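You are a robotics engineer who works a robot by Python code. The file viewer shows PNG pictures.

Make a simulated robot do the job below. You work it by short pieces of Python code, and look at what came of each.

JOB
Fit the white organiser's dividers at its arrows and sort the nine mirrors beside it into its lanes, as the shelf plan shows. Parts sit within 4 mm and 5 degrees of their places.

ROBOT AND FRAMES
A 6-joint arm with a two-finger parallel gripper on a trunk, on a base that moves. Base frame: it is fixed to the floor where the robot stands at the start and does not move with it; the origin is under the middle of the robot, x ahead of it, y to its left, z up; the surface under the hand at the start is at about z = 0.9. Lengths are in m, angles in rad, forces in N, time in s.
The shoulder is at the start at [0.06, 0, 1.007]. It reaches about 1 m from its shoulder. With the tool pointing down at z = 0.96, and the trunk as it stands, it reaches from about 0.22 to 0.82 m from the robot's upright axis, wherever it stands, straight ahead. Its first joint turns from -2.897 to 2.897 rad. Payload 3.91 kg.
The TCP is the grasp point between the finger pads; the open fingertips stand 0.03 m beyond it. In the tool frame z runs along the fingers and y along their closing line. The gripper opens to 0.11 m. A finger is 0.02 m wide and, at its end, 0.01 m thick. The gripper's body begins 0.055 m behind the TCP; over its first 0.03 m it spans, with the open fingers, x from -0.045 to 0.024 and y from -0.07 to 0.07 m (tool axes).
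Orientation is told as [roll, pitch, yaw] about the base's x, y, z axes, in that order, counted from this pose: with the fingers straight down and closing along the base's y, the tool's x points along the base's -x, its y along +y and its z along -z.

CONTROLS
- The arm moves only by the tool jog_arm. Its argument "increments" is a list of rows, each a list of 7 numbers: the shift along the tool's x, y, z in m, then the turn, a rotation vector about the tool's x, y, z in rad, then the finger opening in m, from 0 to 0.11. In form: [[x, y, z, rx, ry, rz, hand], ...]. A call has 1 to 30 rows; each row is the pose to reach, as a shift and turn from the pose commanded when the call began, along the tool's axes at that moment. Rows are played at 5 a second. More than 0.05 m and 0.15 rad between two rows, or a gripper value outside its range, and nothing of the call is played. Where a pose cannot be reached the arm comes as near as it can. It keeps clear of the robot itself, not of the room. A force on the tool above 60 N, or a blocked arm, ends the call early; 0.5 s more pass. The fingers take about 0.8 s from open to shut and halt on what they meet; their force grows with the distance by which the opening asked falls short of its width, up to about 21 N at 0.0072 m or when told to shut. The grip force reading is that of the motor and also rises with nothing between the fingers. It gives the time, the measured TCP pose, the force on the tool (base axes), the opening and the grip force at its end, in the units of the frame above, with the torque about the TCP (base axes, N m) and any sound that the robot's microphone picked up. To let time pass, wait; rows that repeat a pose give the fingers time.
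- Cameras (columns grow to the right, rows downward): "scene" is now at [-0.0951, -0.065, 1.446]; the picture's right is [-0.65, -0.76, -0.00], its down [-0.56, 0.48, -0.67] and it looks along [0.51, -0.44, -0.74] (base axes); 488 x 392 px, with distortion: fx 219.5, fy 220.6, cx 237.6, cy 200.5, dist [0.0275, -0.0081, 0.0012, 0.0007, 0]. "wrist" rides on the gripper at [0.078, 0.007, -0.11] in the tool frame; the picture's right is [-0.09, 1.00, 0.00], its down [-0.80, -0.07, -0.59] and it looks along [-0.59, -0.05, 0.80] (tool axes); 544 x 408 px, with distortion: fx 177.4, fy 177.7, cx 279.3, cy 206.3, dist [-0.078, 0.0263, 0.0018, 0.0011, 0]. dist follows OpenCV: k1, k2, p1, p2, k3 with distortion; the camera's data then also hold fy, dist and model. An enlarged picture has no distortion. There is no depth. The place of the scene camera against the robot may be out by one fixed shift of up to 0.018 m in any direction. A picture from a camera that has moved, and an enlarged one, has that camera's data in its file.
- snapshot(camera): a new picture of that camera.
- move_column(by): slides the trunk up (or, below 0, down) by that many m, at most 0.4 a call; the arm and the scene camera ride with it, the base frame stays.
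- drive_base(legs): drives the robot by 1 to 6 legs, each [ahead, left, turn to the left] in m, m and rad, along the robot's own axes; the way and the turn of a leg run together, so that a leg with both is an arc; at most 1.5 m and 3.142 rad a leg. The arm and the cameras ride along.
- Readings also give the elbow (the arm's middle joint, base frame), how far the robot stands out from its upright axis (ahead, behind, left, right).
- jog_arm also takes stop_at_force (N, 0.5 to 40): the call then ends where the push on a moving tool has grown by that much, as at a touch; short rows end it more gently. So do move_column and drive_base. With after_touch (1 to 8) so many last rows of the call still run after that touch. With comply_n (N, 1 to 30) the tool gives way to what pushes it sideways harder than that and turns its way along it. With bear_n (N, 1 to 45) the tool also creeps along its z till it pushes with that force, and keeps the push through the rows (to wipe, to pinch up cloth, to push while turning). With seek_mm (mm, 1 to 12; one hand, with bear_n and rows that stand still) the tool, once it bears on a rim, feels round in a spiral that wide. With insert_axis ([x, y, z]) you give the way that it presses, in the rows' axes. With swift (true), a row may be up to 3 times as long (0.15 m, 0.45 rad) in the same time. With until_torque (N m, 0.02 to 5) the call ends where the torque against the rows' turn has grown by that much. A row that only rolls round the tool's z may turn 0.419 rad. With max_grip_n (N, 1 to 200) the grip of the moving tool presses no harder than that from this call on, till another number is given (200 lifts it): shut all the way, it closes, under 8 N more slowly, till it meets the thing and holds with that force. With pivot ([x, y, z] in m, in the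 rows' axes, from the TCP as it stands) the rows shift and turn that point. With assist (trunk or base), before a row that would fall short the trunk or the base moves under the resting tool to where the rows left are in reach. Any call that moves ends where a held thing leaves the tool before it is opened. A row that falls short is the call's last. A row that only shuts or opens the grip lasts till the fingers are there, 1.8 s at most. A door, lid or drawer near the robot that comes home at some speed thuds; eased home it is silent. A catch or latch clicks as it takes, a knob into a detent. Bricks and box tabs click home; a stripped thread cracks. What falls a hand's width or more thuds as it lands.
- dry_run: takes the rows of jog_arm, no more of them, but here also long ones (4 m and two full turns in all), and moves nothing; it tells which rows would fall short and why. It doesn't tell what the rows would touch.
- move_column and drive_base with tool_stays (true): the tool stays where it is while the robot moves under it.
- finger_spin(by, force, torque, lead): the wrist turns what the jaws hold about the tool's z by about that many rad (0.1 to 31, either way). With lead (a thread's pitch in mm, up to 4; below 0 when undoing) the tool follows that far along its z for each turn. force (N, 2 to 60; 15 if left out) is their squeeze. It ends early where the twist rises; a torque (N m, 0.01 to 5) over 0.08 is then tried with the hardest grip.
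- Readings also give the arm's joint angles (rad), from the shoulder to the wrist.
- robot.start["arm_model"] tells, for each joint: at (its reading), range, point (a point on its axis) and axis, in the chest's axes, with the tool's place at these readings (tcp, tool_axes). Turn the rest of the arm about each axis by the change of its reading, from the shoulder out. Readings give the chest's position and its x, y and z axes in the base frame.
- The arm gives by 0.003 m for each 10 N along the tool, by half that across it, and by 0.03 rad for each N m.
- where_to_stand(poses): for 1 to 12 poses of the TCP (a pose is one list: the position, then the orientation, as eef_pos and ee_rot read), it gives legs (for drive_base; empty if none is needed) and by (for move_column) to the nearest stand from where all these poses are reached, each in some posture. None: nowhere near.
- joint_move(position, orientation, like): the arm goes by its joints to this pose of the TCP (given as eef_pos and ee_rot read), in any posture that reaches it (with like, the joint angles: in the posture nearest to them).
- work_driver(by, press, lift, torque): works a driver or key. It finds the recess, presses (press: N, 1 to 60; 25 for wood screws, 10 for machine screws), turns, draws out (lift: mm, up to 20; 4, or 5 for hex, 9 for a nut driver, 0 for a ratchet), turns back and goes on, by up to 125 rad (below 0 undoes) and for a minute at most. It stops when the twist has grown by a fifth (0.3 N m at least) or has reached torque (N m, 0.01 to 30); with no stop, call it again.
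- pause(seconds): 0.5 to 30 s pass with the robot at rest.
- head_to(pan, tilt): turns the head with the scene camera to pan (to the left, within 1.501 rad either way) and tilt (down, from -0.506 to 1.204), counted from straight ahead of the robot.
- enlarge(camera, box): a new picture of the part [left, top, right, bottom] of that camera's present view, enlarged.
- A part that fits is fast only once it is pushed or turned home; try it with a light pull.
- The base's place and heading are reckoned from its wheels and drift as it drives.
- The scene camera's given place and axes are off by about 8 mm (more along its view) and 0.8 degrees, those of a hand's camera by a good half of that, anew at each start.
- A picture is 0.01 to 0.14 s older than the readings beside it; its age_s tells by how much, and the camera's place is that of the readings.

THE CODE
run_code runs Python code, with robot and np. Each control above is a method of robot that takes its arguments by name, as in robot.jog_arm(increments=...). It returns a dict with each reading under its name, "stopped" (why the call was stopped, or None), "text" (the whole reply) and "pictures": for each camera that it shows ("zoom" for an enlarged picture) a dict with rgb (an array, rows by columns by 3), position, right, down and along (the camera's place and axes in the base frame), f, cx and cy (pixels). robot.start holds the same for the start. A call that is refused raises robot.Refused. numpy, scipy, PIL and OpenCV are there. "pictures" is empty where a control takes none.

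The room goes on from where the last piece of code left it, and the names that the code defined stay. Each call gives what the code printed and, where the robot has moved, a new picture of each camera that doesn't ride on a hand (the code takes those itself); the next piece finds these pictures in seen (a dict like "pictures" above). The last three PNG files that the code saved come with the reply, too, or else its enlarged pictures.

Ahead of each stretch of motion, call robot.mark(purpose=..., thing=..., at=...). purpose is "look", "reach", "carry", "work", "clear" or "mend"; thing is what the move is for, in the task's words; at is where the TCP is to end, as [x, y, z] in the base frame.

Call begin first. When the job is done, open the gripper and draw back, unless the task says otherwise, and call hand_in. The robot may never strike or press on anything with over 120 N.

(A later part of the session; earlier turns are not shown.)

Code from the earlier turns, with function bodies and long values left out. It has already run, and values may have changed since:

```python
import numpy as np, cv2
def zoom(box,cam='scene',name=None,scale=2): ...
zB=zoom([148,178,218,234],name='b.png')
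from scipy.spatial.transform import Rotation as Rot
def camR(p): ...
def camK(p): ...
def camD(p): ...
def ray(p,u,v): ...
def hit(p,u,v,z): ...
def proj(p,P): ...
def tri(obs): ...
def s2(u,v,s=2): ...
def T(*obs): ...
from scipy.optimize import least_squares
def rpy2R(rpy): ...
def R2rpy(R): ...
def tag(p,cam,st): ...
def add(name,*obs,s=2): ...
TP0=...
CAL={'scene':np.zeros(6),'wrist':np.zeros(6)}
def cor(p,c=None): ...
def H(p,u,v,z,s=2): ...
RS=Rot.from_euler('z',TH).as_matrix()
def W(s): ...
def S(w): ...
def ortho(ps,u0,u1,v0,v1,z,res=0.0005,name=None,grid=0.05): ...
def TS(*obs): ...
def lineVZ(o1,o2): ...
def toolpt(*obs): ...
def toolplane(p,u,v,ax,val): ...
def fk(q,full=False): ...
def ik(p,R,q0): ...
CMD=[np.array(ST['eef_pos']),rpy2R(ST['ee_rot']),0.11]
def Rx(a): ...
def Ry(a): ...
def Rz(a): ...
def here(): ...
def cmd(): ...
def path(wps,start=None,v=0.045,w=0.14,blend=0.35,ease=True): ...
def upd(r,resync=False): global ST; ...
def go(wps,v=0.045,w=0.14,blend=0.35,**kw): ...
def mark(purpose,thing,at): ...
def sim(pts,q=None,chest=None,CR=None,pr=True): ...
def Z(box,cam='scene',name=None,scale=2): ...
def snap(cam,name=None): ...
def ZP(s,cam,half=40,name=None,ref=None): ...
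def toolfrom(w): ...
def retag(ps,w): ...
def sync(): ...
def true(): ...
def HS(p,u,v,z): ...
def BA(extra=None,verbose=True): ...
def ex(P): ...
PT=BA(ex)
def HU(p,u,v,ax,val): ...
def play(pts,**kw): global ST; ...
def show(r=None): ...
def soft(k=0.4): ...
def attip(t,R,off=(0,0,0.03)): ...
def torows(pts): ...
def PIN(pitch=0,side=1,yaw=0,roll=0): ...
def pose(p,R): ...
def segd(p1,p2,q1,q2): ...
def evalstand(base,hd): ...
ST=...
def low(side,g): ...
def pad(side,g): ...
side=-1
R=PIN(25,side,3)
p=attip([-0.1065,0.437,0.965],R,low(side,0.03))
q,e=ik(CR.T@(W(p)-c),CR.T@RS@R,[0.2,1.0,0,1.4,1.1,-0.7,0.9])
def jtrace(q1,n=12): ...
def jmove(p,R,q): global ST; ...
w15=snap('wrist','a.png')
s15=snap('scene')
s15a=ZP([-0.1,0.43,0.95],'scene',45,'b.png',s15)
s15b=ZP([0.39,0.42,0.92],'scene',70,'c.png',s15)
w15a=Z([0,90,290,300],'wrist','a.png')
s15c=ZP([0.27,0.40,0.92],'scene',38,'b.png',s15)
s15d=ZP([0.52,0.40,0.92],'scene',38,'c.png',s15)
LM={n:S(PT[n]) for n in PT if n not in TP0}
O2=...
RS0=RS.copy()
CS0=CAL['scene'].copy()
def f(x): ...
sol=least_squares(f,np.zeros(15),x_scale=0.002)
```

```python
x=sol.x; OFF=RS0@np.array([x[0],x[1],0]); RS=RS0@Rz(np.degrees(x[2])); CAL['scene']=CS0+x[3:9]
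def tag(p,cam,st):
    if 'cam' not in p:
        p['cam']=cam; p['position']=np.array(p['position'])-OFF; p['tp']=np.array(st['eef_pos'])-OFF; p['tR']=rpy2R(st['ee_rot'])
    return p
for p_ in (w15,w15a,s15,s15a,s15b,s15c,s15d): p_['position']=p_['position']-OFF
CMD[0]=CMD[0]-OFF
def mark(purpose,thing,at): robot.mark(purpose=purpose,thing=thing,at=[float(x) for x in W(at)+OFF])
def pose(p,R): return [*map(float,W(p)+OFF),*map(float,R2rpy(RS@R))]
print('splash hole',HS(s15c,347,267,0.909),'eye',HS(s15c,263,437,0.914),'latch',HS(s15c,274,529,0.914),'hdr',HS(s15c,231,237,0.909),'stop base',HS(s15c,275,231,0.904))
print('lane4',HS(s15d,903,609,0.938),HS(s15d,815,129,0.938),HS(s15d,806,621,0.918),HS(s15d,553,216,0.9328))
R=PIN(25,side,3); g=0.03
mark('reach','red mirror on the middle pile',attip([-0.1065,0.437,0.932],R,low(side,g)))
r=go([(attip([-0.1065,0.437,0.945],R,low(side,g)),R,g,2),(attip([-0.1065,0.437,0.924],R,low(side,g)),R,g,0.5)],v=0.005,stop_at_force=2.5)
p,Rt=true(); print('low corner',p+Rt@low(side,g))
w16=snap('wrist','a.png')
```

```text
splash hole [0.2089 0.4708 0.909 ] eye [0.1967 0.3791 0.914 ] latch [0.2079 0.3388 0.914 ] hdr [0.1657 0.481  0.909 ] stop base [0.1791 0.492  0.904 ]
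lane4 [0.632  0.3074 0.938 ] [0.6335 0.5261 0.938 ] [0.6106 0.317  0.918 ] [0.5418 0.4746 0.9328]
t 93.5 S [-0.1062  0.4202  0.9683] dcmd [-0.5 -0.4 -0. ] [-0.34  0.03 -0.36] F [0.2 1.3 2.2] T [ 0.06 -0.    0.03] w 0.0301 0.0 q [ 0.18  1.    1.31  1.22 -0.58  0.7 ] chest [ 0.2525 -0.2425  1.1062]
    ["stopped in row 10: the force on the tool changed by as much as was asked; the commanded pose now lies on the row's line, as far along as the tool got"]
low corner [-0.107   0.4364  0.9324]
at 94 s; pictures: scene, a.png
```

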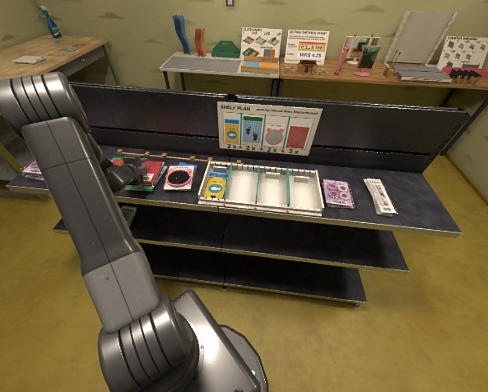

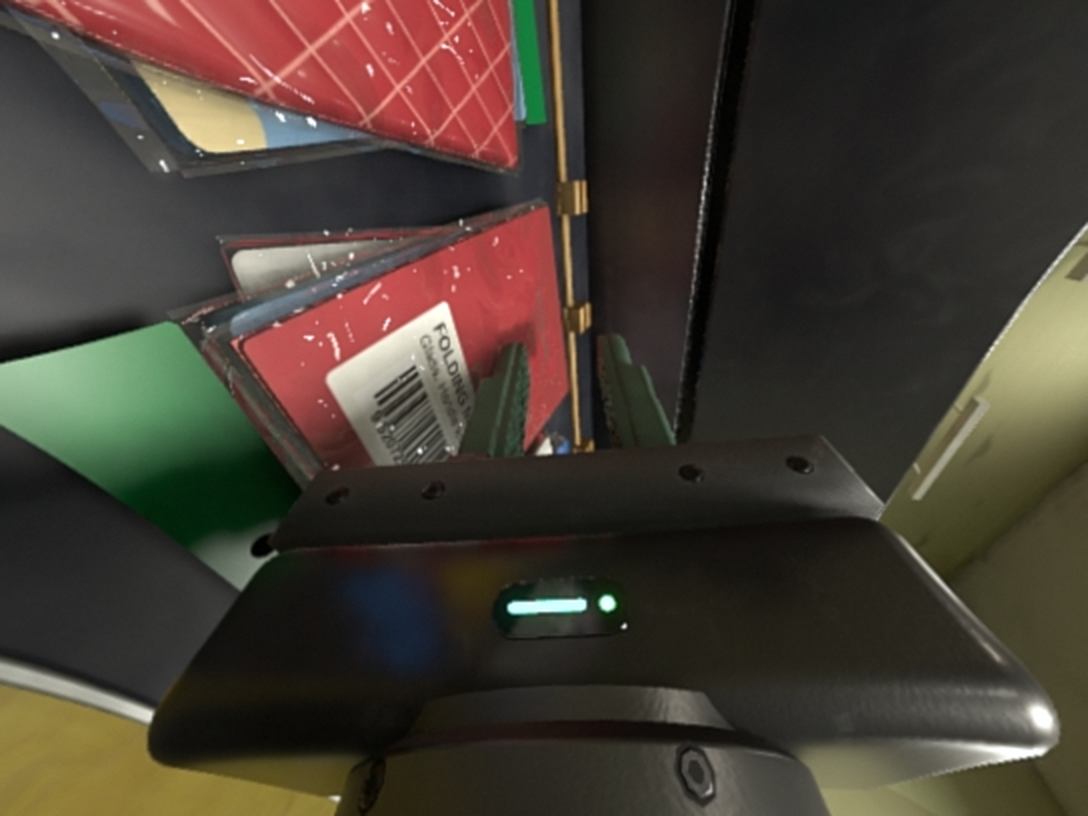

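```python
def drag(d,F=4,v=0.01,dR=None):
    p,R=cmd(); ax=[float(a) for a in R.T@[0,0,-1.]]
    r=go([(p+d,R if dR is None else dR@R,CMD[2])],v=v,bear_n=F,insert_axis=ax)
    CMD[0][2]=true()[0][2]; return r
p,R=cmd()
mark('work','slide the red mirror forward',p+[0.003,-0.06,0])
r=drag(np.array([0.003,-0.058,0]))
w16=snap('wrist','a.png'); s16=ZP([-0.1,0.40,0.93],'scene',45,'b.png')
```

```text
t 95.3 S [-0.1029  0.3623  0.9677] dcmd [-0.3 -0.3 -0.6] [-0.02  0.09  0.09] F [0.3 0.4 2.3] T [ 0.08 -0.02  0.07] w 0.0296 0.0 q [ 0.11  0.95  1.47  1.14 -0.67  0.85] chest [ 0.2525 -0.2428  1.1063]
at 95 s; pictures: scene, a.png, b.png
```

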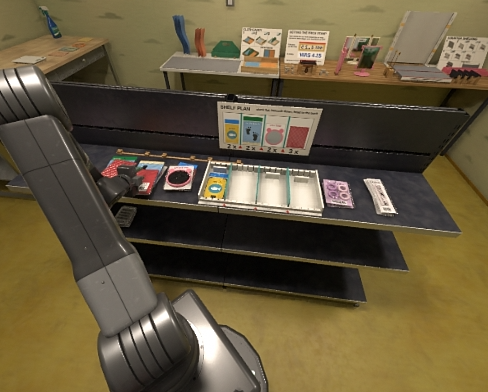

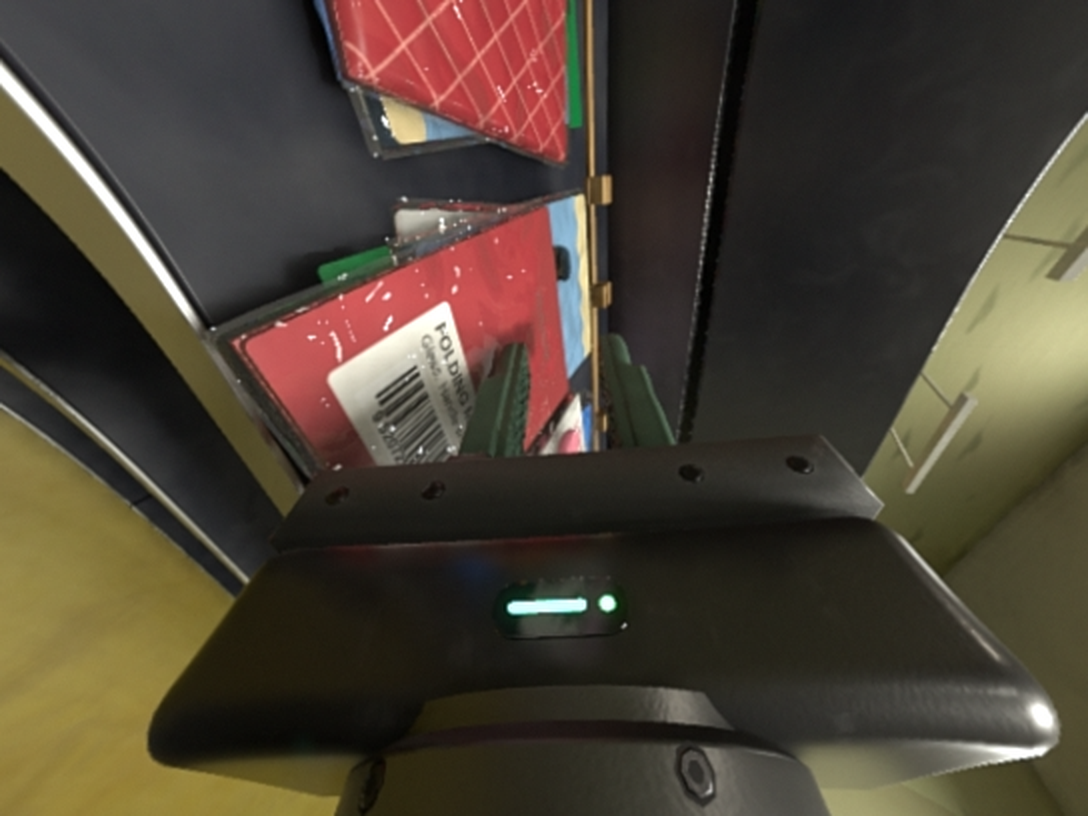

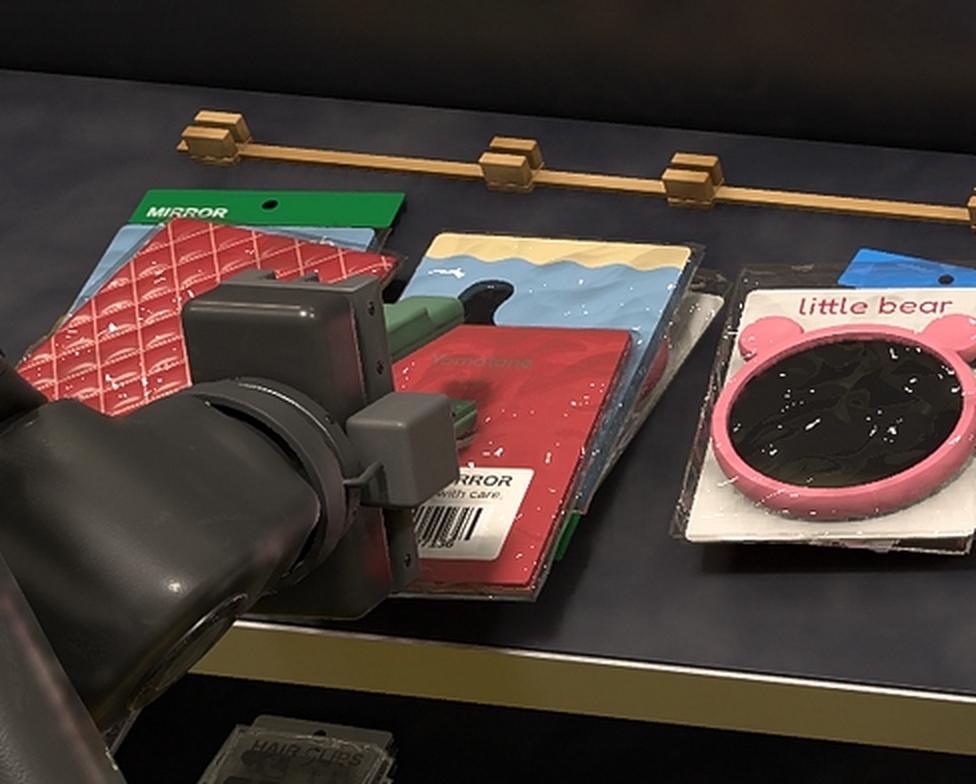

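```python
import itertools
def gboxes(g):
    h=g/2; B=[([-.024,-.055,-.105],[.024,.055,-.055]),([-.045,-.018,-.11],[-.024,.018,-.07]),([-.042,-.042,-.25],[.042,.042,-.105]),([.06,-.01,-.14],[.105,.024,-.10])]
    for s in (1,-1):
        for t,z0,z1 in ((.0105,.005,.03),(.015,-.055,.005)): B.append(([-.01,min(s*h,s*(h+t)),z0],[.01,max(s*h,s*(h+t)),z1]))
    return B
def edgepts(lo,hi,step=0.004):
    P=[]
    for ax in range(3):
        o=[a for a in range(3) if a!=ax]; t=np.linspace(lo[ax],hi[ax],max(2,int((hi[ax]-lo[ax])/step)+1))
        for a,b in itertools.product((lo[o[0]],hi[o[0]]),(lo[o[1]],hi[o[1]])):
            Q=np.zeros((len(t),3));Q[:,ax]=t;Q[:,o[0]]=a;Q[:,o[1]]=b;P.append(Q)
    return np.vstack(P)
def sdf(P,lo,hi):
    d=np.maximum(np.array(lo)-P,P-np.array(hi)); return (np.linalg.norm(np.maximum(d,0),axis=1)+np.minimum(d.max(1),0)).min()
I3=np.eye(3); O3=np.zeros(3)
FIX={'shelf':(O3,I3,[-.6,.289,.85],[.9,.63,.898]),'strip':(O3,I3,[.152,.295,.89],[.64,.53,.904]),'front':(O3,I3,[.152,.306,.89],[.64,.321,.918]),
 'wl':(O3,I3,[.152,.309,.89],[.16,.53,.938]),'wr':(O3,I3,[.632,.306,.89],[.64,.53,.938]),'back':(O3,I3,[-.6,.617,.89],[.9,.66,1.19])}
for k,u in enumerate((.2585,.3837,.509)): FIX['d%d'%k]=(O3,I3,[u-.0027,.312,.89],[u+.0027,.523,.952])
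def mbox(front,yaw,w,l,z0,z1): return (np.array([front[0],front[1],0.]),Rz(yaw),[-w/2,0,z0],[w/2,l,z1])
def clear(pts,extra={},held=None,skip=0):
    ob={**FIX,**extra}; res={}; OE={k:o+edgepts(lo,hi)@R.T for k,(o,R,lo,hi) in ob.items()}
    for i,(p,R,g) in list(enumerate(pts))[skip:]:
        B=gboxes(g)+([held] if held else []); G=p+np.vstack([edgepts(*b) for b in B])@R.T
        for k,(o,Q,lo,hi) in ob.items():
            L=(OE[k]-p)@R; d=min(sdf((G-o)@Q,lo,hi),min(sdf(L,*b) for b in B))
            if k not in res or d<res[k][0]: res[k]=(d,i)
    print('clear',{k:(round(d*1000,1),i) for k,(d,i) in res.items() if d<0.02}); return min(d for d,i in res.values())
fc=np.array([-0.096,0.2925]); yaw=5; g=0.02; ax=Rz(yaw)@[0,1,0]
def along(d,z): return np.r_[fc+ax[:2]*d,z]
p,R=cmd(); R8=PIN(10,side,yaw); RH=PIN(0,side,yaw)
pts=path([(p+[0,-0.008,0.011],R,0.03),(attip(along(-0.016,0.943),R8,low(side,g)),R8,g),(attip(along(-0.016,0.928),RH),RH,g,0.6)],v=0.035)
sim(pts); c_=clear(pts,{'m':mbox(fc,yaw,.113,.148,.924,.9324)},skip=1)
assert c_>0.003
mark('reach','red mirror',attip(along(0.025,0.928),RH))
r=play(pts)
w17=snap('wrist'); w17a=Z([190,80,370,240],'wrist','a.png'); s17=ZP([-0.1,0.36,0.93],'scene',45,'b.png')
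```

```text
n 7 min [-0.14  0.93  1.47  0.89 -1.42  0.81  0.  ] max [ 0.1   1.22  1.74  1.18 -0.66  1.39  0.  ] step [0.06 0.1  0.1  0.12 0.15 0.17 0.  ]
clear {'shelf': (np.float64(15.0), 6), 'm': (np.float64(10.2), 2)}
t 97.3 S [-0.0945  0.2462  0.9277] dcmd [-2.5 -0.5 -0.3] [-0.07 -0.22 -0.09] F [ 0.5  0.4 -1.2] T [-0.03  0.01  0.02] w 0.0217 0.0 q [-0.14  1.22  1.71  0.89 -1.44  1.4 ] chest [ 0.2509 -0.2439  1.1059]
at 97 s; pictures: scene, a.png, b.png
```

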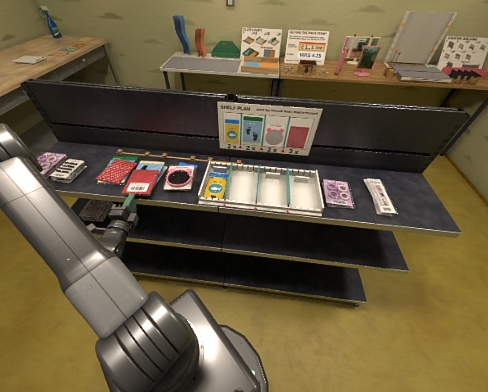

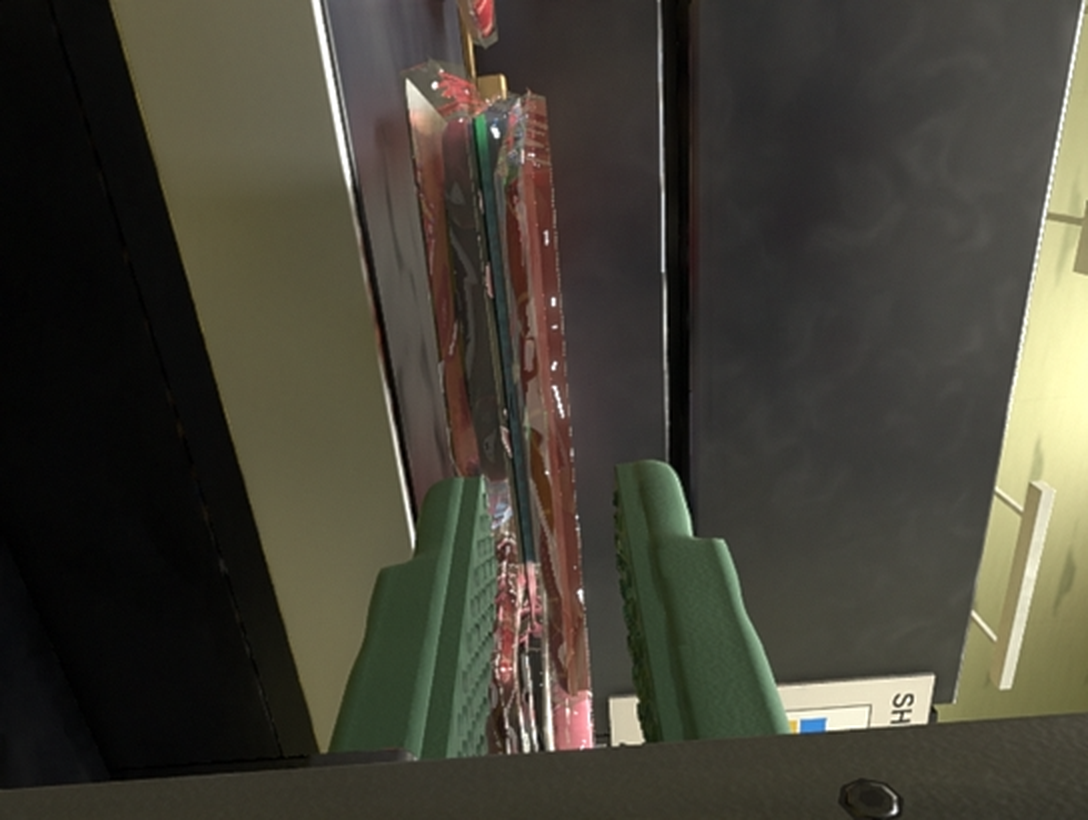

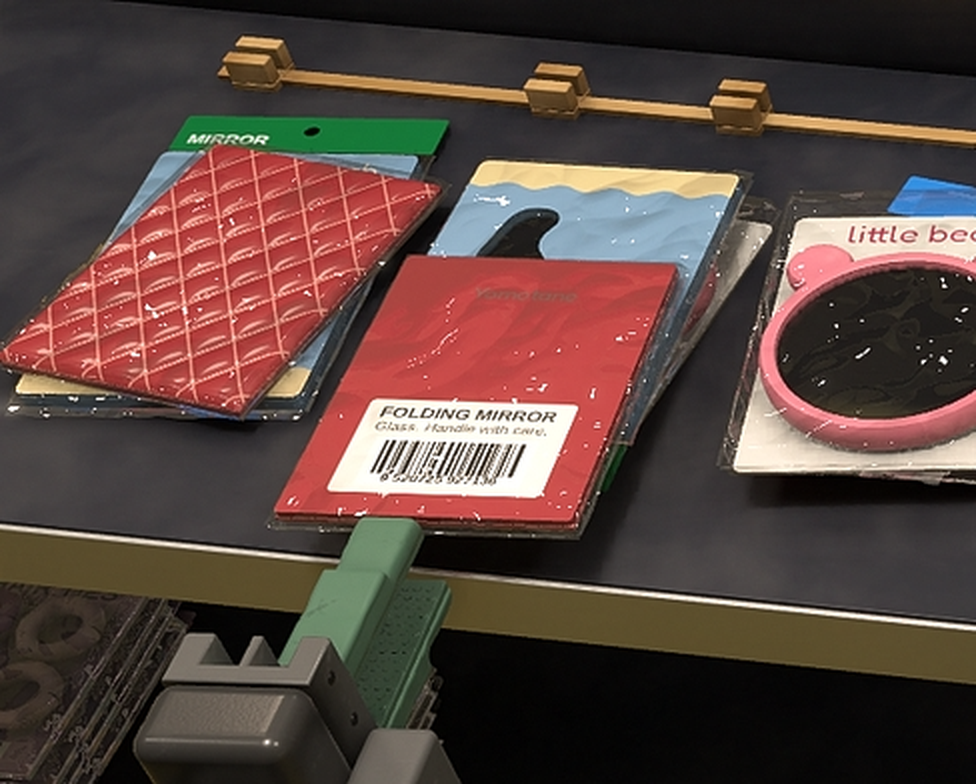

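```python
def quad(p,c,z):
    C=np.array([HS(p,u,v,zz) for (u,v),zz in zip(c,np.broadcast_to(z,4))]); f=(C[0]+C[1])/2; b=(C[2]+C[3])/2; d=b-f; e=C[1]+C[2]-C[0]-C[3]
    y1=np.degrees(np.arctan2(-d[0],d[1])); y2=np.degrees(np.arctan2(e[1],e[0]))
    print('front',f,'yaw',round(y1,2),round(y2,2),'len',round(np.linalg.norm(d),4),'wid',round(np.linalg.norm(e)/2,4)); return f,y1
f_,yaw_=quad(s17,[(274,512),(577,521),(679,264),(408,257)],0.9312)
soft(0.5); fc=f_[:2]; RH=PIN(0,side,yaw_); ax=Rz(yaw_)@[0,1,0]
d_=0.3175-fc[1]
r=go([(attip(along(d_,0.928),RH),RH,g)],v=0.015)
p,R=cmd()
r=play([(p,R,0.0)])
pg,Rg=true(); inh=(Rg.T@(f_-pg),Rg.T@ax); print(inh)
mark('carry','red mirror to lane 4, turned over',[0.571,0.275,0.93])
r=go([(p+[0,0,0.015],R,0),(p+[0.02,-0.02,0.06],R,0)],v=0.02)
w18=snap('wrist'); w18a=Z([190,80,370,240],'wrist','a.png'); s18=ZP([-0.08,0.34,0.99],'scene',45,'b.png')
```

```text
front [-0.094   0.2928  0.9312] yaw 5.05 5.27 len 0.1426 wid 0.1092
t 98.6 S [-0.0923  0.2876  0.9264] dcmd [ 1.2  0.1 -1.6] [-0.17 -0.2  -0.17] F [-0.4  0.1  0. ] T [-0.04  0.01  0.  ] w 0.0217 0.1 q [-0.06  1.22  1.64  0.82 -1.38  1.37] chest [ 0.2509 -0.2437  1.1059]
t 99.3 S [-0.0924  0.2878  0.9278] dcmd [ 1.2  0.2 -0.2] [-0.14  0.1  -0.13] F [-0.1  0.3  0.4] T [ 0.07 -0.05 -0.03] w 0.0086 20.7 q [-0.06  1.22  1.64  0.82 -1.38  1.37] chest [ 0.251  -0.2438  1.1059]
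(array([0.0012, 0.0034, 0.0051]), array([0.0022, 0.0023, 1.    ]))
t 100.8 S [-0.0742  0.268   0.9859] dcmd [-0.7  0.5 -2.1] [-0.18  0.2  -0.09] F [-0.   0.3 -1. ] T [-0.06 -0.02 -0.01] w 0.0085 21.0 q [-0.06  1.06  1.78  0.83 -1.36  1.36] chest [ 0.251  -0.2438  1.1058]
at 101 s; pictures: scene, a.png, b.png
```

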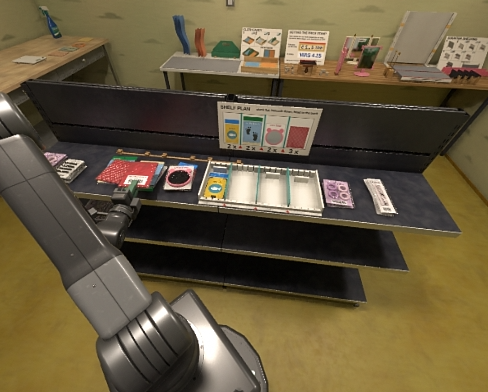

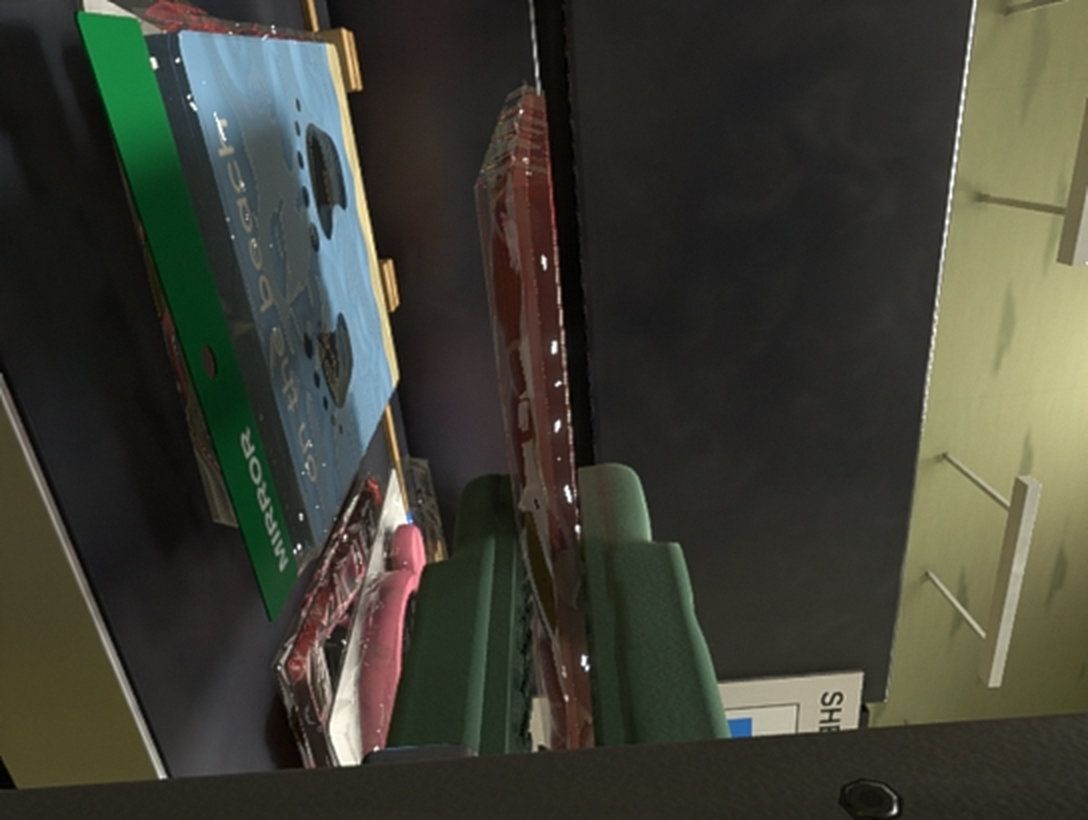

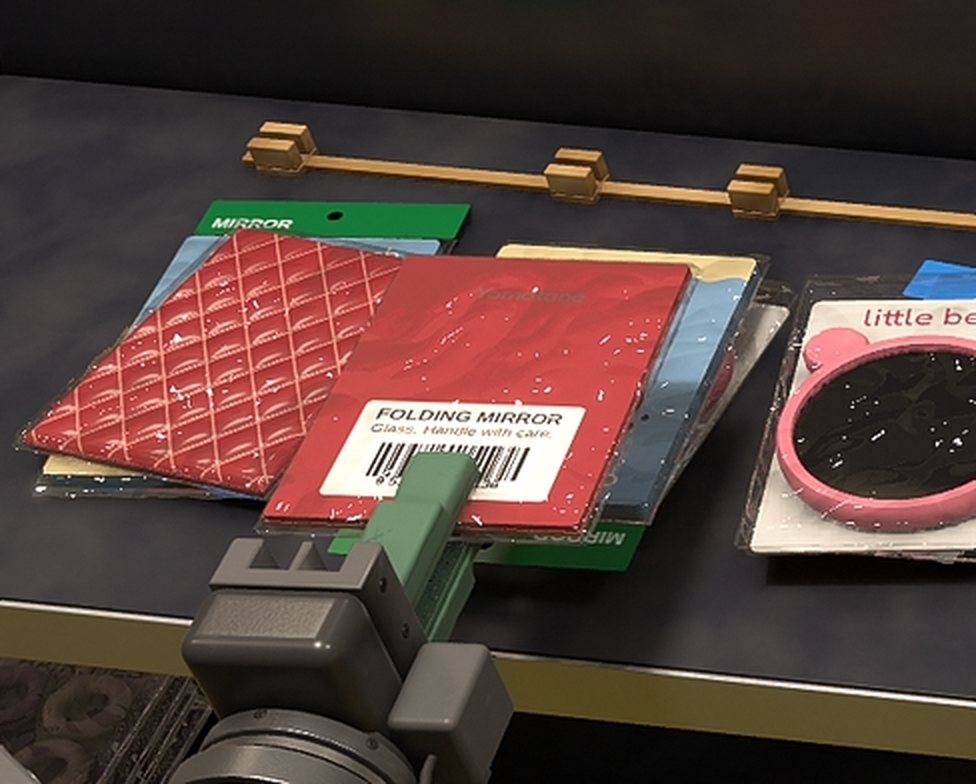

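```python
pt,Rt=true(); f_,y_=quad(s18,[(264,517),(586,526),(690,265),(405,256)],pt[2]+0.0035); print(Rt.T@(f_-pt))
LANE={1:0.2078,2:0.3204,3:0.4455,4:0.571}; LY=-0.45
def teeth(u): return 0.3187+(0.5-u)*0.0085
def placepose(lane,side,t,xo,pitch,dz=0,dyaw=0):
    R=PIN(pitch,side,LY+dyaw); u=LANE[lane]
    return attip([u,teeth(u)-0.017,0.918+0.017*np.tan(np.radians(pitch))+dz],R,pad(side,t)+[xo,0,0]),R
ph,Rh=placepose(4,1,0.0085,0.001,7,0.052)
pts=path([([0.05,0.25,1.06],PIN(12,-1,0,-35),0),([0.28,0.25,1.075],PIN(15,-1,0,-95),0),([0.54,0.265,1.04],PIN(8,-1,0,-172),0),(ph,Rh,0,0.5)],w=0.145)
sim(pts); c_=clear(pts,held=([-.057,-.005,.003],[.057,.005,.152])); assert c_>0.003
print(robot.dry_run(increments=torows(pts))['text'])
```

```text
front [-0.0744  0.2744  0.9894] yaw 5.62 5.09 len 0.1428 wid 0.1098
[-0.0004  0.0035  0.0063]
n 25 min [-0.05  0.61  1.79 -0.87 -1.32 -1.37  0.  ] max [ 1.66  1.08  2.25  0.82 -1.04  1.27  0.  ] step [0.12 0.08 0.07 0.13 0.07 0.16 0.  ]
clear {'wr': (np.float64(18.9), 24), 'd2': (np.float64(5.0), 24)}
every row is in reach
at 101 s; pictures: scene
```

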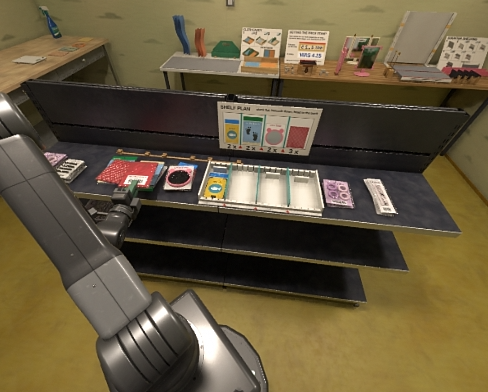

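```python
r=play(pts)
w19=snap('wrist','c.png'); w19a=Z([190,80,370,240],'wrist','a.png'); s19=ZP([0.57,0.36,0.95],'scene',50,'b.png')
```

```text
t 106.7 S [0.5697 0.272  0.9805] dcmd [-0.1  0.2  0.5] [ 0.06  0.32 -0.09] F [-0.2  0.3 -0.6] T [-0.1   0.02  0.03] w 0.0085 21.3 q [ 1.67  1.08  1.79 -0.88 -1.27 -1.36] chest [ 0.254  -0.243   1.1073]
at 107 s; pictures: scene, c.png, a.png, b.png
```

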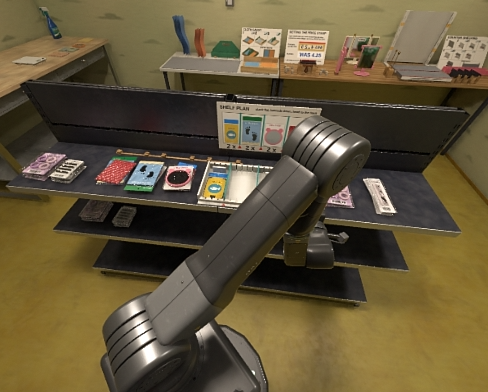

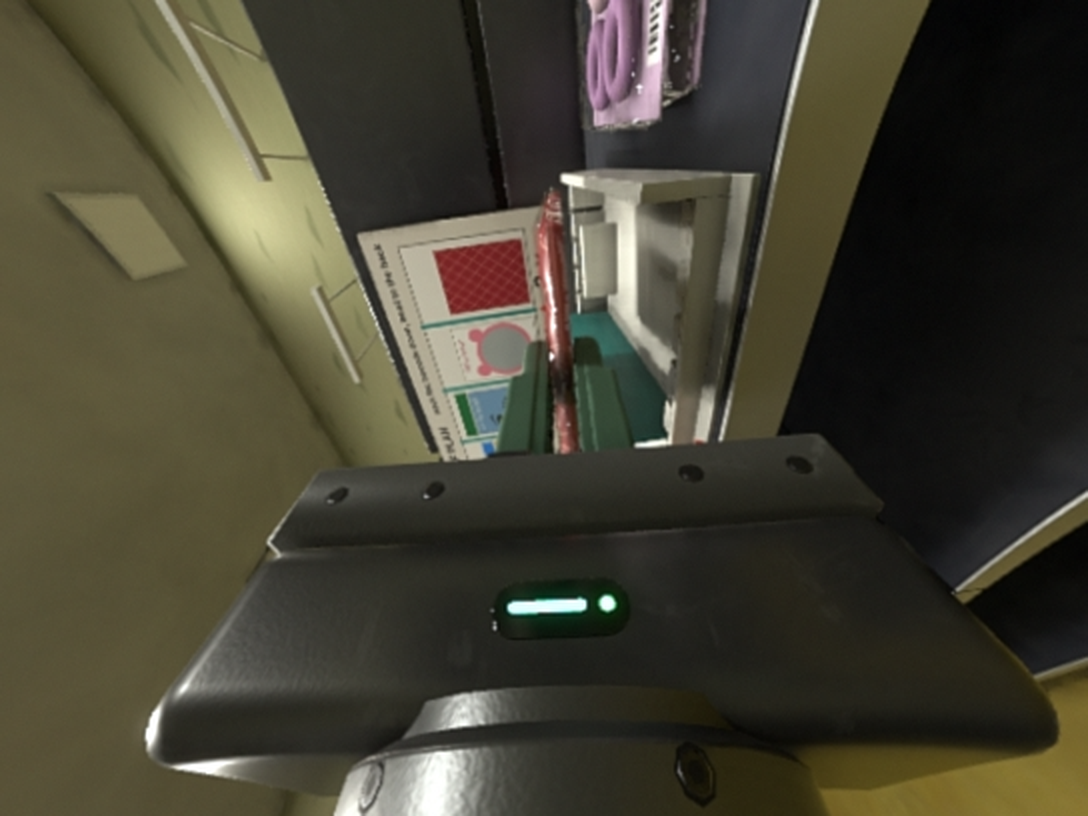

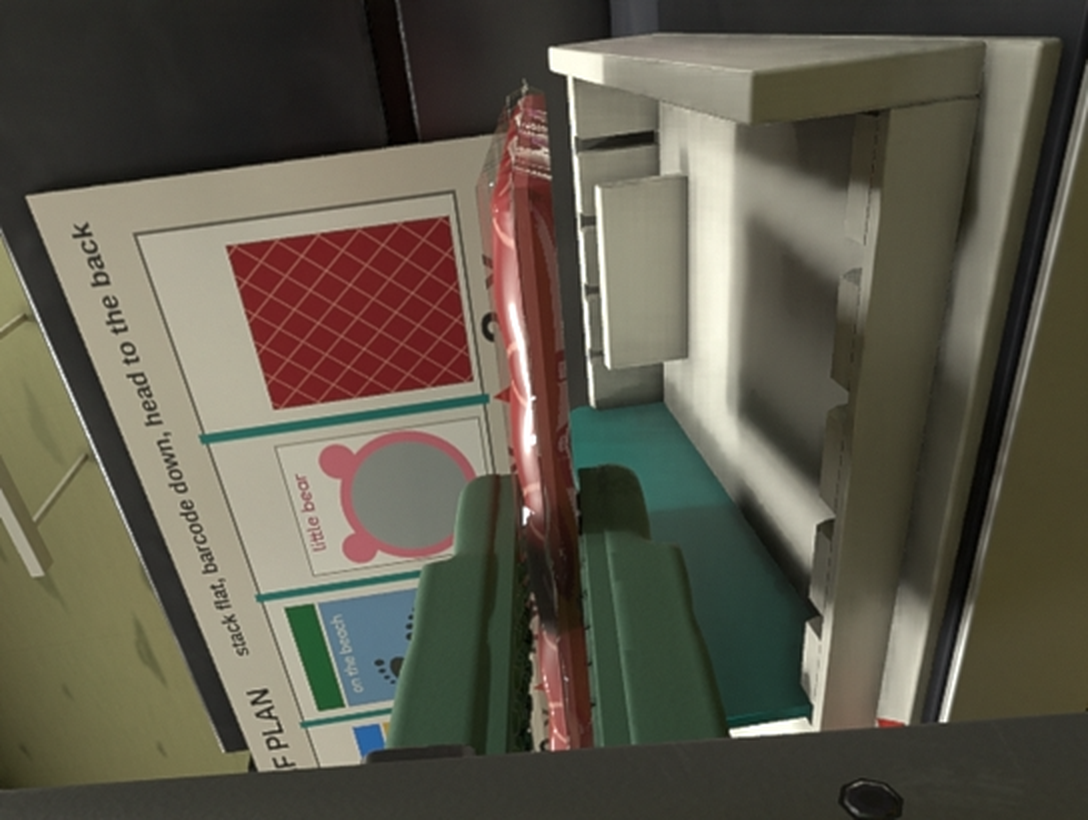

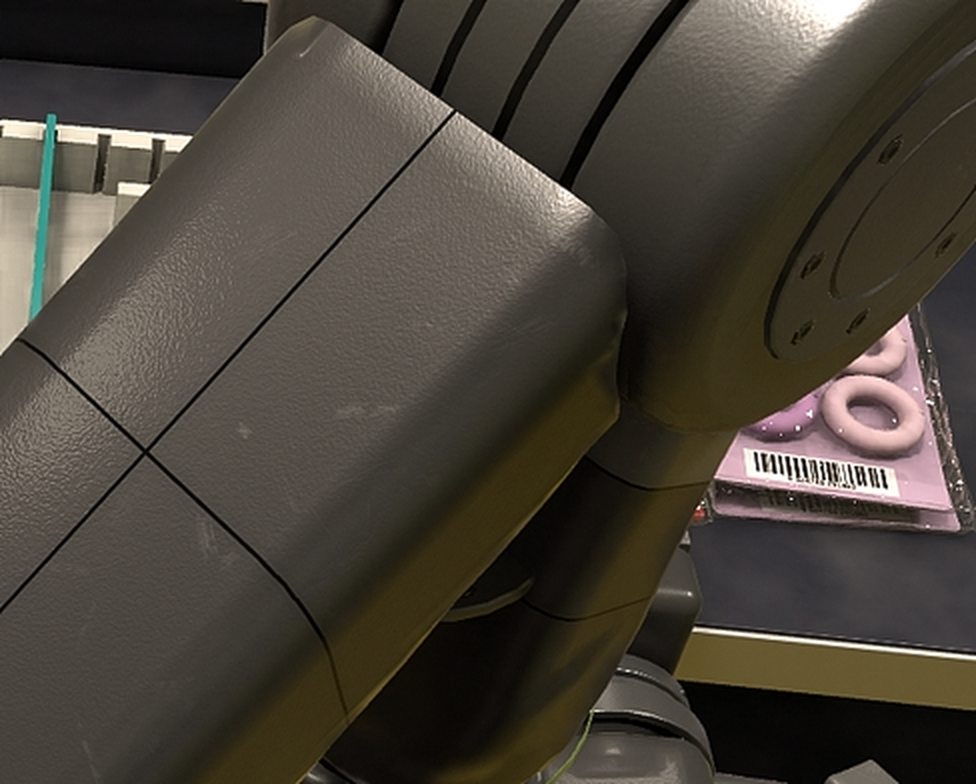

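```python
def pnp(obs):
    # shift (and small turn) of the hand against the shelf, from known points
    def f(x):
        r=[]
        for X,p,u,v in obs:
            q=cor(p); o=S(q['position']); Y=Rot.from_rotvec(-x[3:]).apply(np.array(X)-o-x[:3])+o
            r+=list((proj(q,W(Y))[0]-s2(u,v))*np.linalg.norm(Y-o)/p['f']/0.0005)
        return np.r_[r,x[:3]/0.003,x[3:]/0.004]
    s=least_squares(f,np.zeros(6),x_scale=0.002); print('hand is really at reading +',(s.x[:3]*1000).round(1),'mm',np.degrees(s.x[3:]).round(2),'deg; res',(s.fun[:-6]*0.5).round(1)); return s.x
e=pnp([((0.632,0.3074,0.938),w19a,750,124),((0.6335,0.526,0.938),w19a,553,71),((0.6022,0.4738,0.9329),w19a,603,184),((0.5422,0.4743,0.9329),w19a,611,369),((0.5161,0.295,0.904),w19a,905,723)])
retag([w19a],w19)
print(toolplane(w19a,527,81,2,0.152),toolplane(w19a,540,96,2,0.15),toolplane(w19a,478,185,2,0.004),toolplane(w19a,550,178,2,0.006))
```

```text
hand is really at reading + [ 3.9 -0.3 -2.2] mm [-0.09  0.23 -0.12] deg; res [ 0.4 -0.3  0.6 -0.7 -0.8  1.   0.1  0.1 -0.3 -0.1]
[0.0605 0.0001 0.152 ] [0.0571 0.0031 0.15  ] [ 0.0589 -0.0043  0.004 ] [0.0586 0.0043 0.006 ]
at 107 s; pictures: none, as the robot has not moved
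```

```python
a,b=HS(s18,417,452,1.0005),HS(s18,470,456,1.0005); m=(a+b)/2; print(a,b,(m-f_)@Rz(5.4))
a,b=HS(s18,381,499,1.005),HS(s18,440,503,1.005); m=(a+b)/2; print(a,b,(m-f_)@Rz(5.4))
w19b=Z([245,80,335,130],'wrist','a.png'); retag([w19b],w19)
```

```text
[-0.0831  0.2964  1.0005] [-0.0644  0.2968  1.0005] [0.0027 0.0221 0.0111]
[-0.0816  0.2682  1.005 ] [-0.0614  0.269   1.005 ] [ 0.0023 -0.006   0.0156]
at 107 s; pictures: a.png
```

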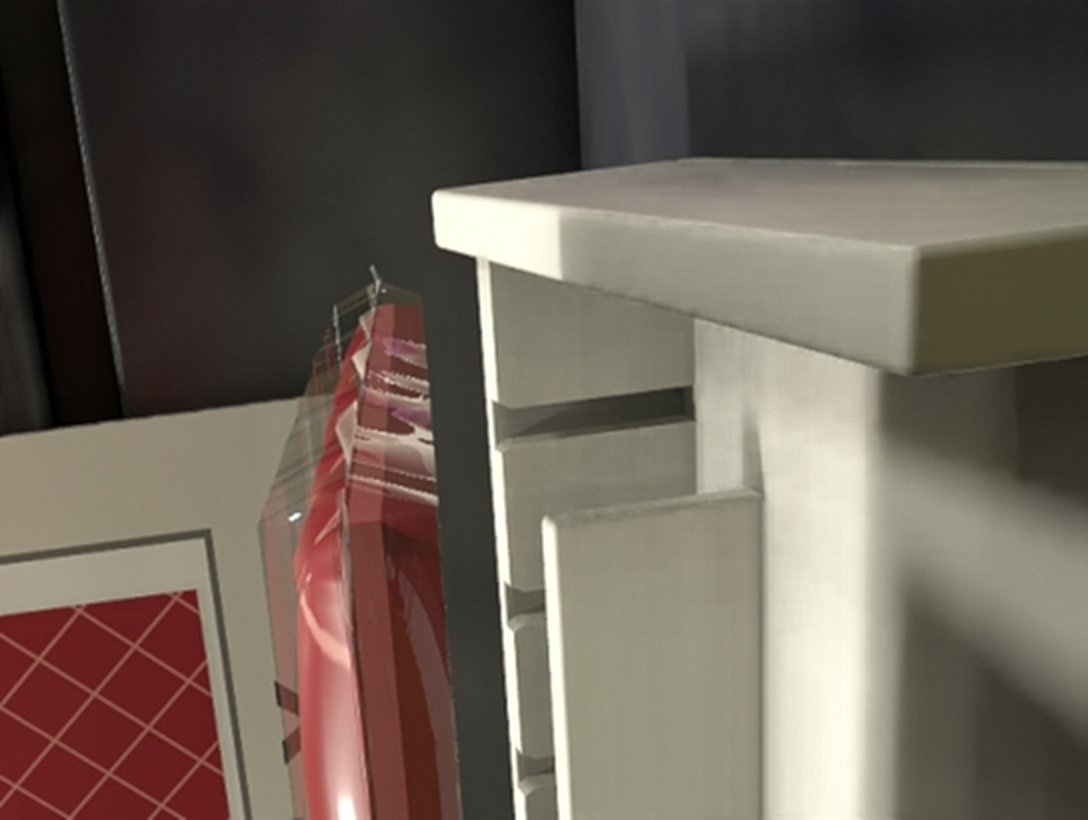

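```python
print(toolplane(w19b,420,305,2,0.149),toolplane(w19b,380,522,2,0.0065))
OFFS=OFF.copy()
def tag(p,cam,st):
    if 'cam' not in p:
        p['cam']=cam; p['position']=np.array(p['position'])-(OFFS if cam=='scene' else OFF); p['tp']=np.array(st['eef_pos'])-OFF; p['tR']=rpy2R(st['ee_rot'])
        if cam=='wrist': p['tp'],p['tR']=toolfrom(p)
    return p
def rebias(d):
    global OFF
    OFF=OFF-W(d); CMD[0]=CMD[0]+W(d)
rebias([0.003,0,-0.001]); side=1
p,R=cmd(); d=np.array([-0.0053,0,0]); R2=Ry(-0.4)@R
r=go([(p+d+[0,0,-0.003],R2,0,0.5),(p+d+[0,0,-0.058],R2,0)],v=0.008,stop_at_force=3)
pt,Rt=true(); print('pad tip',pt+Rt@pad(1,0.0085))
w20=Z([170,40,390,240],'wrist','a.png')
```

```text
[0.0572 0.0042 0.149 ] [0.0578 0.0014 0.0065]
t 109.9 S [0.5679 0.2727 0.9268] dcmd [ 0.5  0.8 -0. ] [ 0.19  0.38 -0.15] F [ 0.2  0.9 -0.4] T [-0.09 -0.01 -0.02] w 0.0085 20.8 q [ 1.66  1.2   1.76 -0.84 -1.33 -1.44] chest [ 0.254  -0.2429  1.1072]
    ["stopped in row 10: the force on the tool changed by as much as was asked; the commanded pose now lies on the row's line, as far along as the tool got"]
pad tip [0.5682 0.3019 0.919 ]
at 110 s; pictures: scene, a.png
```

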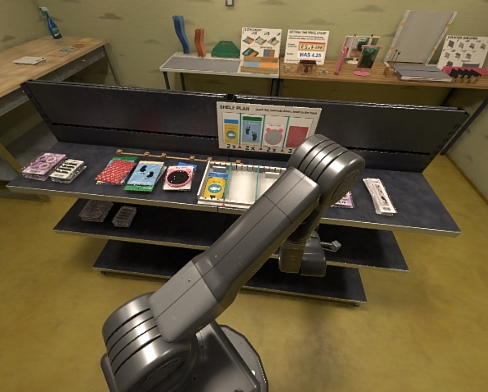

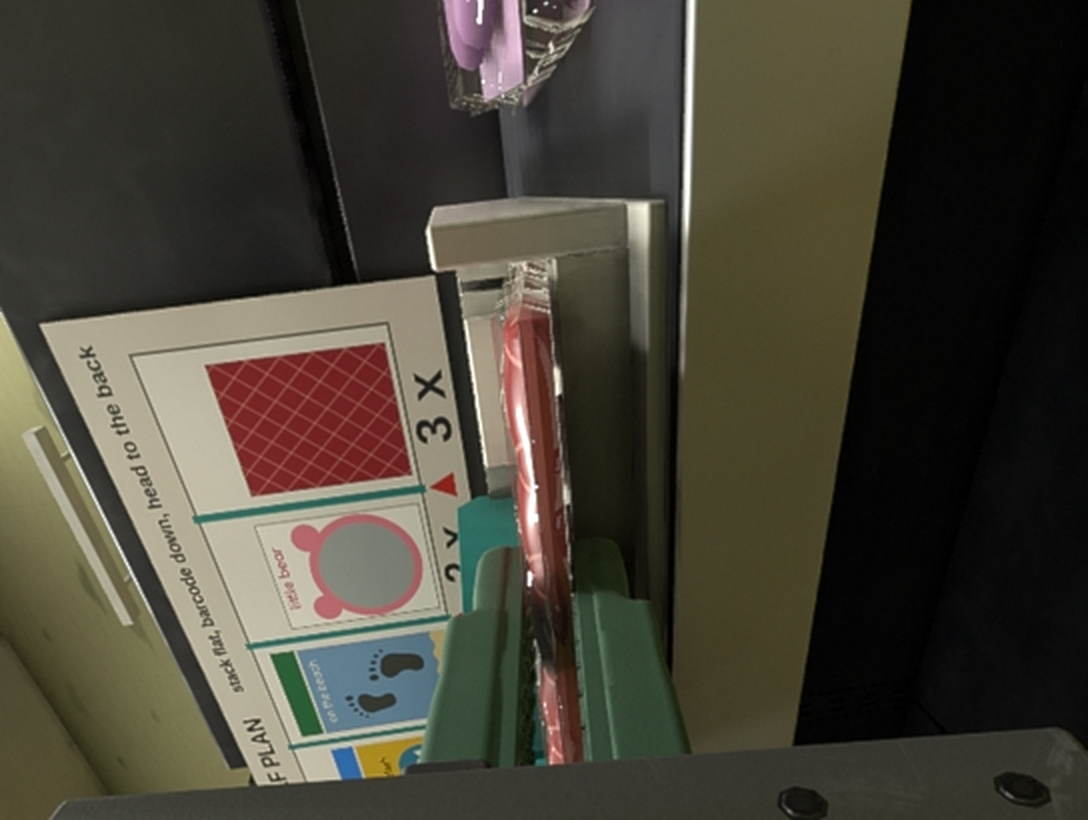

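```python
def release(name,lane,g):
    p,R=cmd(); u=LANE[lane]
    pb=p-R[:,2]*0.038; ps=attip([u,teeth(u)-0.056,0.9215],R,low(side,g))
    mark('clear',name,ps)
    play([(p,R,g)])
    return go([(pb,R,g),(ps,R,g)],v=0.015,blend=0.2)
def pushin(name,lane,over=0.0045,z=0.9215):
    p,R=cmd(); u=LANE[lane]; g=CMD[2]; pe=attip([u,teeth(u)+over,z],R,low(side,g))
    mark('work','slide the %s into lane %d'%(name,lane),pe)
    return go([(pe,R,g)],v=0.01,stop_at_force=4)
r=release('red mirror',4,0.016)
w20=Z([170,40,390,240],'wrist','a.png')
```

```text
t 110.6 S [0.5688 0.2726 0.9277] dcmd [1.4 0.7 0.9] [ 0.31 -0.07 -0.15] F [-0.4 -0.3  0. ] T [ 0.02  0.02 -0.02] w 0.0155 0.1 q [ 1.66  1.2   1.76 -0.84 -1.33 -1.45] chest [ 0.2541 -0.243   1.1073]
t 111.9 S [0.569  0.2351 0.9443] dcmd [-1.7  0.6  0.8] [ 0.25 -0.06 -0.16] F [-0.1  0.2 -0.7] T [0.03 0.01 0.02] w 0.0155 0.1 q [ 1.74  1.15  1.84 -0.92 -1.36 -1.46] chest [ 0.254  -0.2433  1.1073]
at 112 s; pictures: scene, a.png
```

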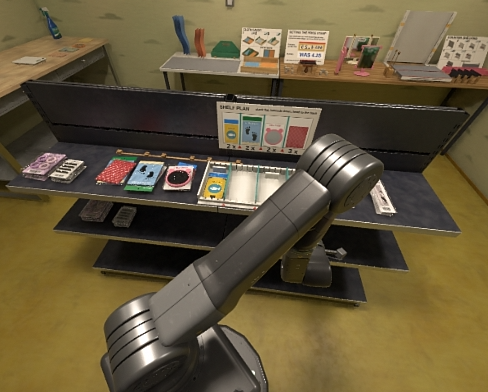

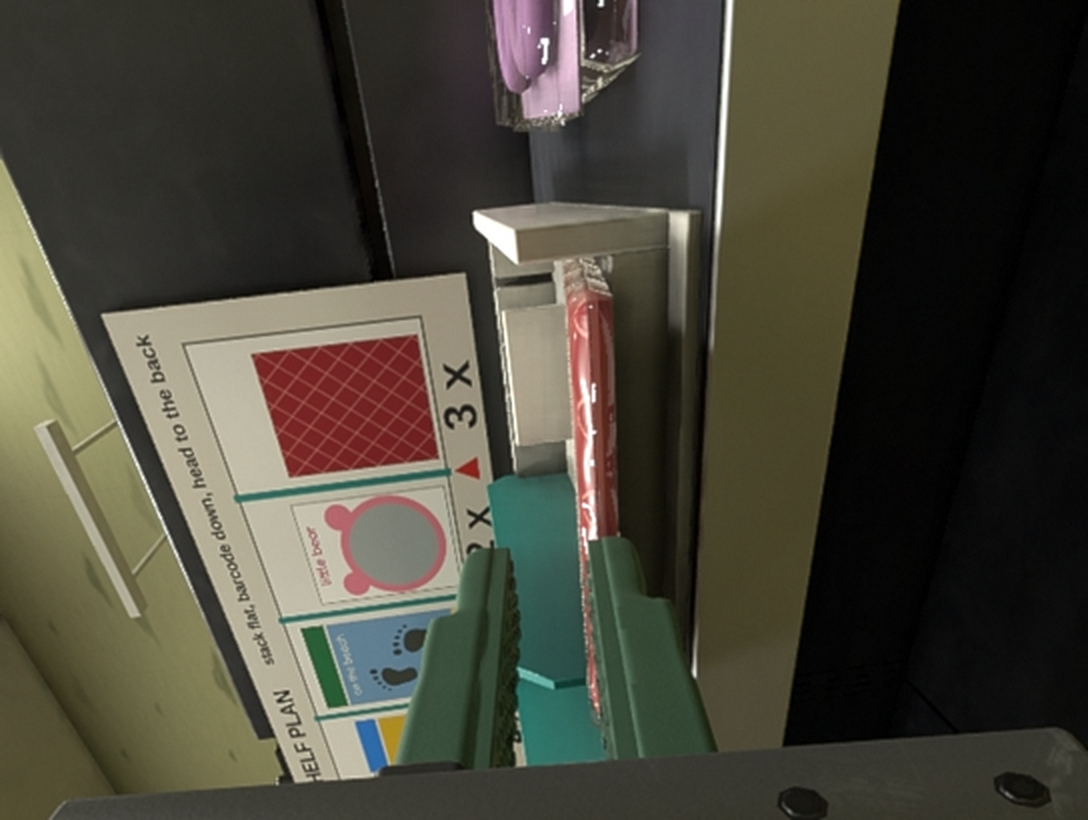

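```python
e=pnp([((0.632,0.3074,0.938),w20,519,262),((0.6335,0.526,0.938),w20,474,231),((0.6022,0.4738,0.9329),w20,506,310),((0.5422,0.4743,0.9329),w20,515,445),((0.5106,0.3119,0.94),w20,555,682)])
print(HU(w20,603,293,1,0.278))
r=pushin('red mirror',4)
w21=Z([170,40,390,240],'wrist','a.png')
```

```text
hand is really at reading + [ 1.6 -0.6  1.5] mm [-0.38  0.22 -0.21] deg; res [ 0.3 -0.1  1.  -1.6 -1.9  1.4  1.2  0.8 -0.7 -0.5]
[0.625  0.278  0.9243]
t 114.8 S [0.5693 0.2958 0.9443] dcmd [-1.3  0.7  0.8] [ 0.22 -0.09 -0.1 ] F [-0.1  0.1 -0.4] T [ 0.01 -0.01  0.01] w 0.0155 0.1 q [ 1.62  1.17  1.72 -0.82 -1.28 -1.4 ] chest [ 0.254  -0.243   1.1073]
at 115 s; pictures: scene, a.png
```

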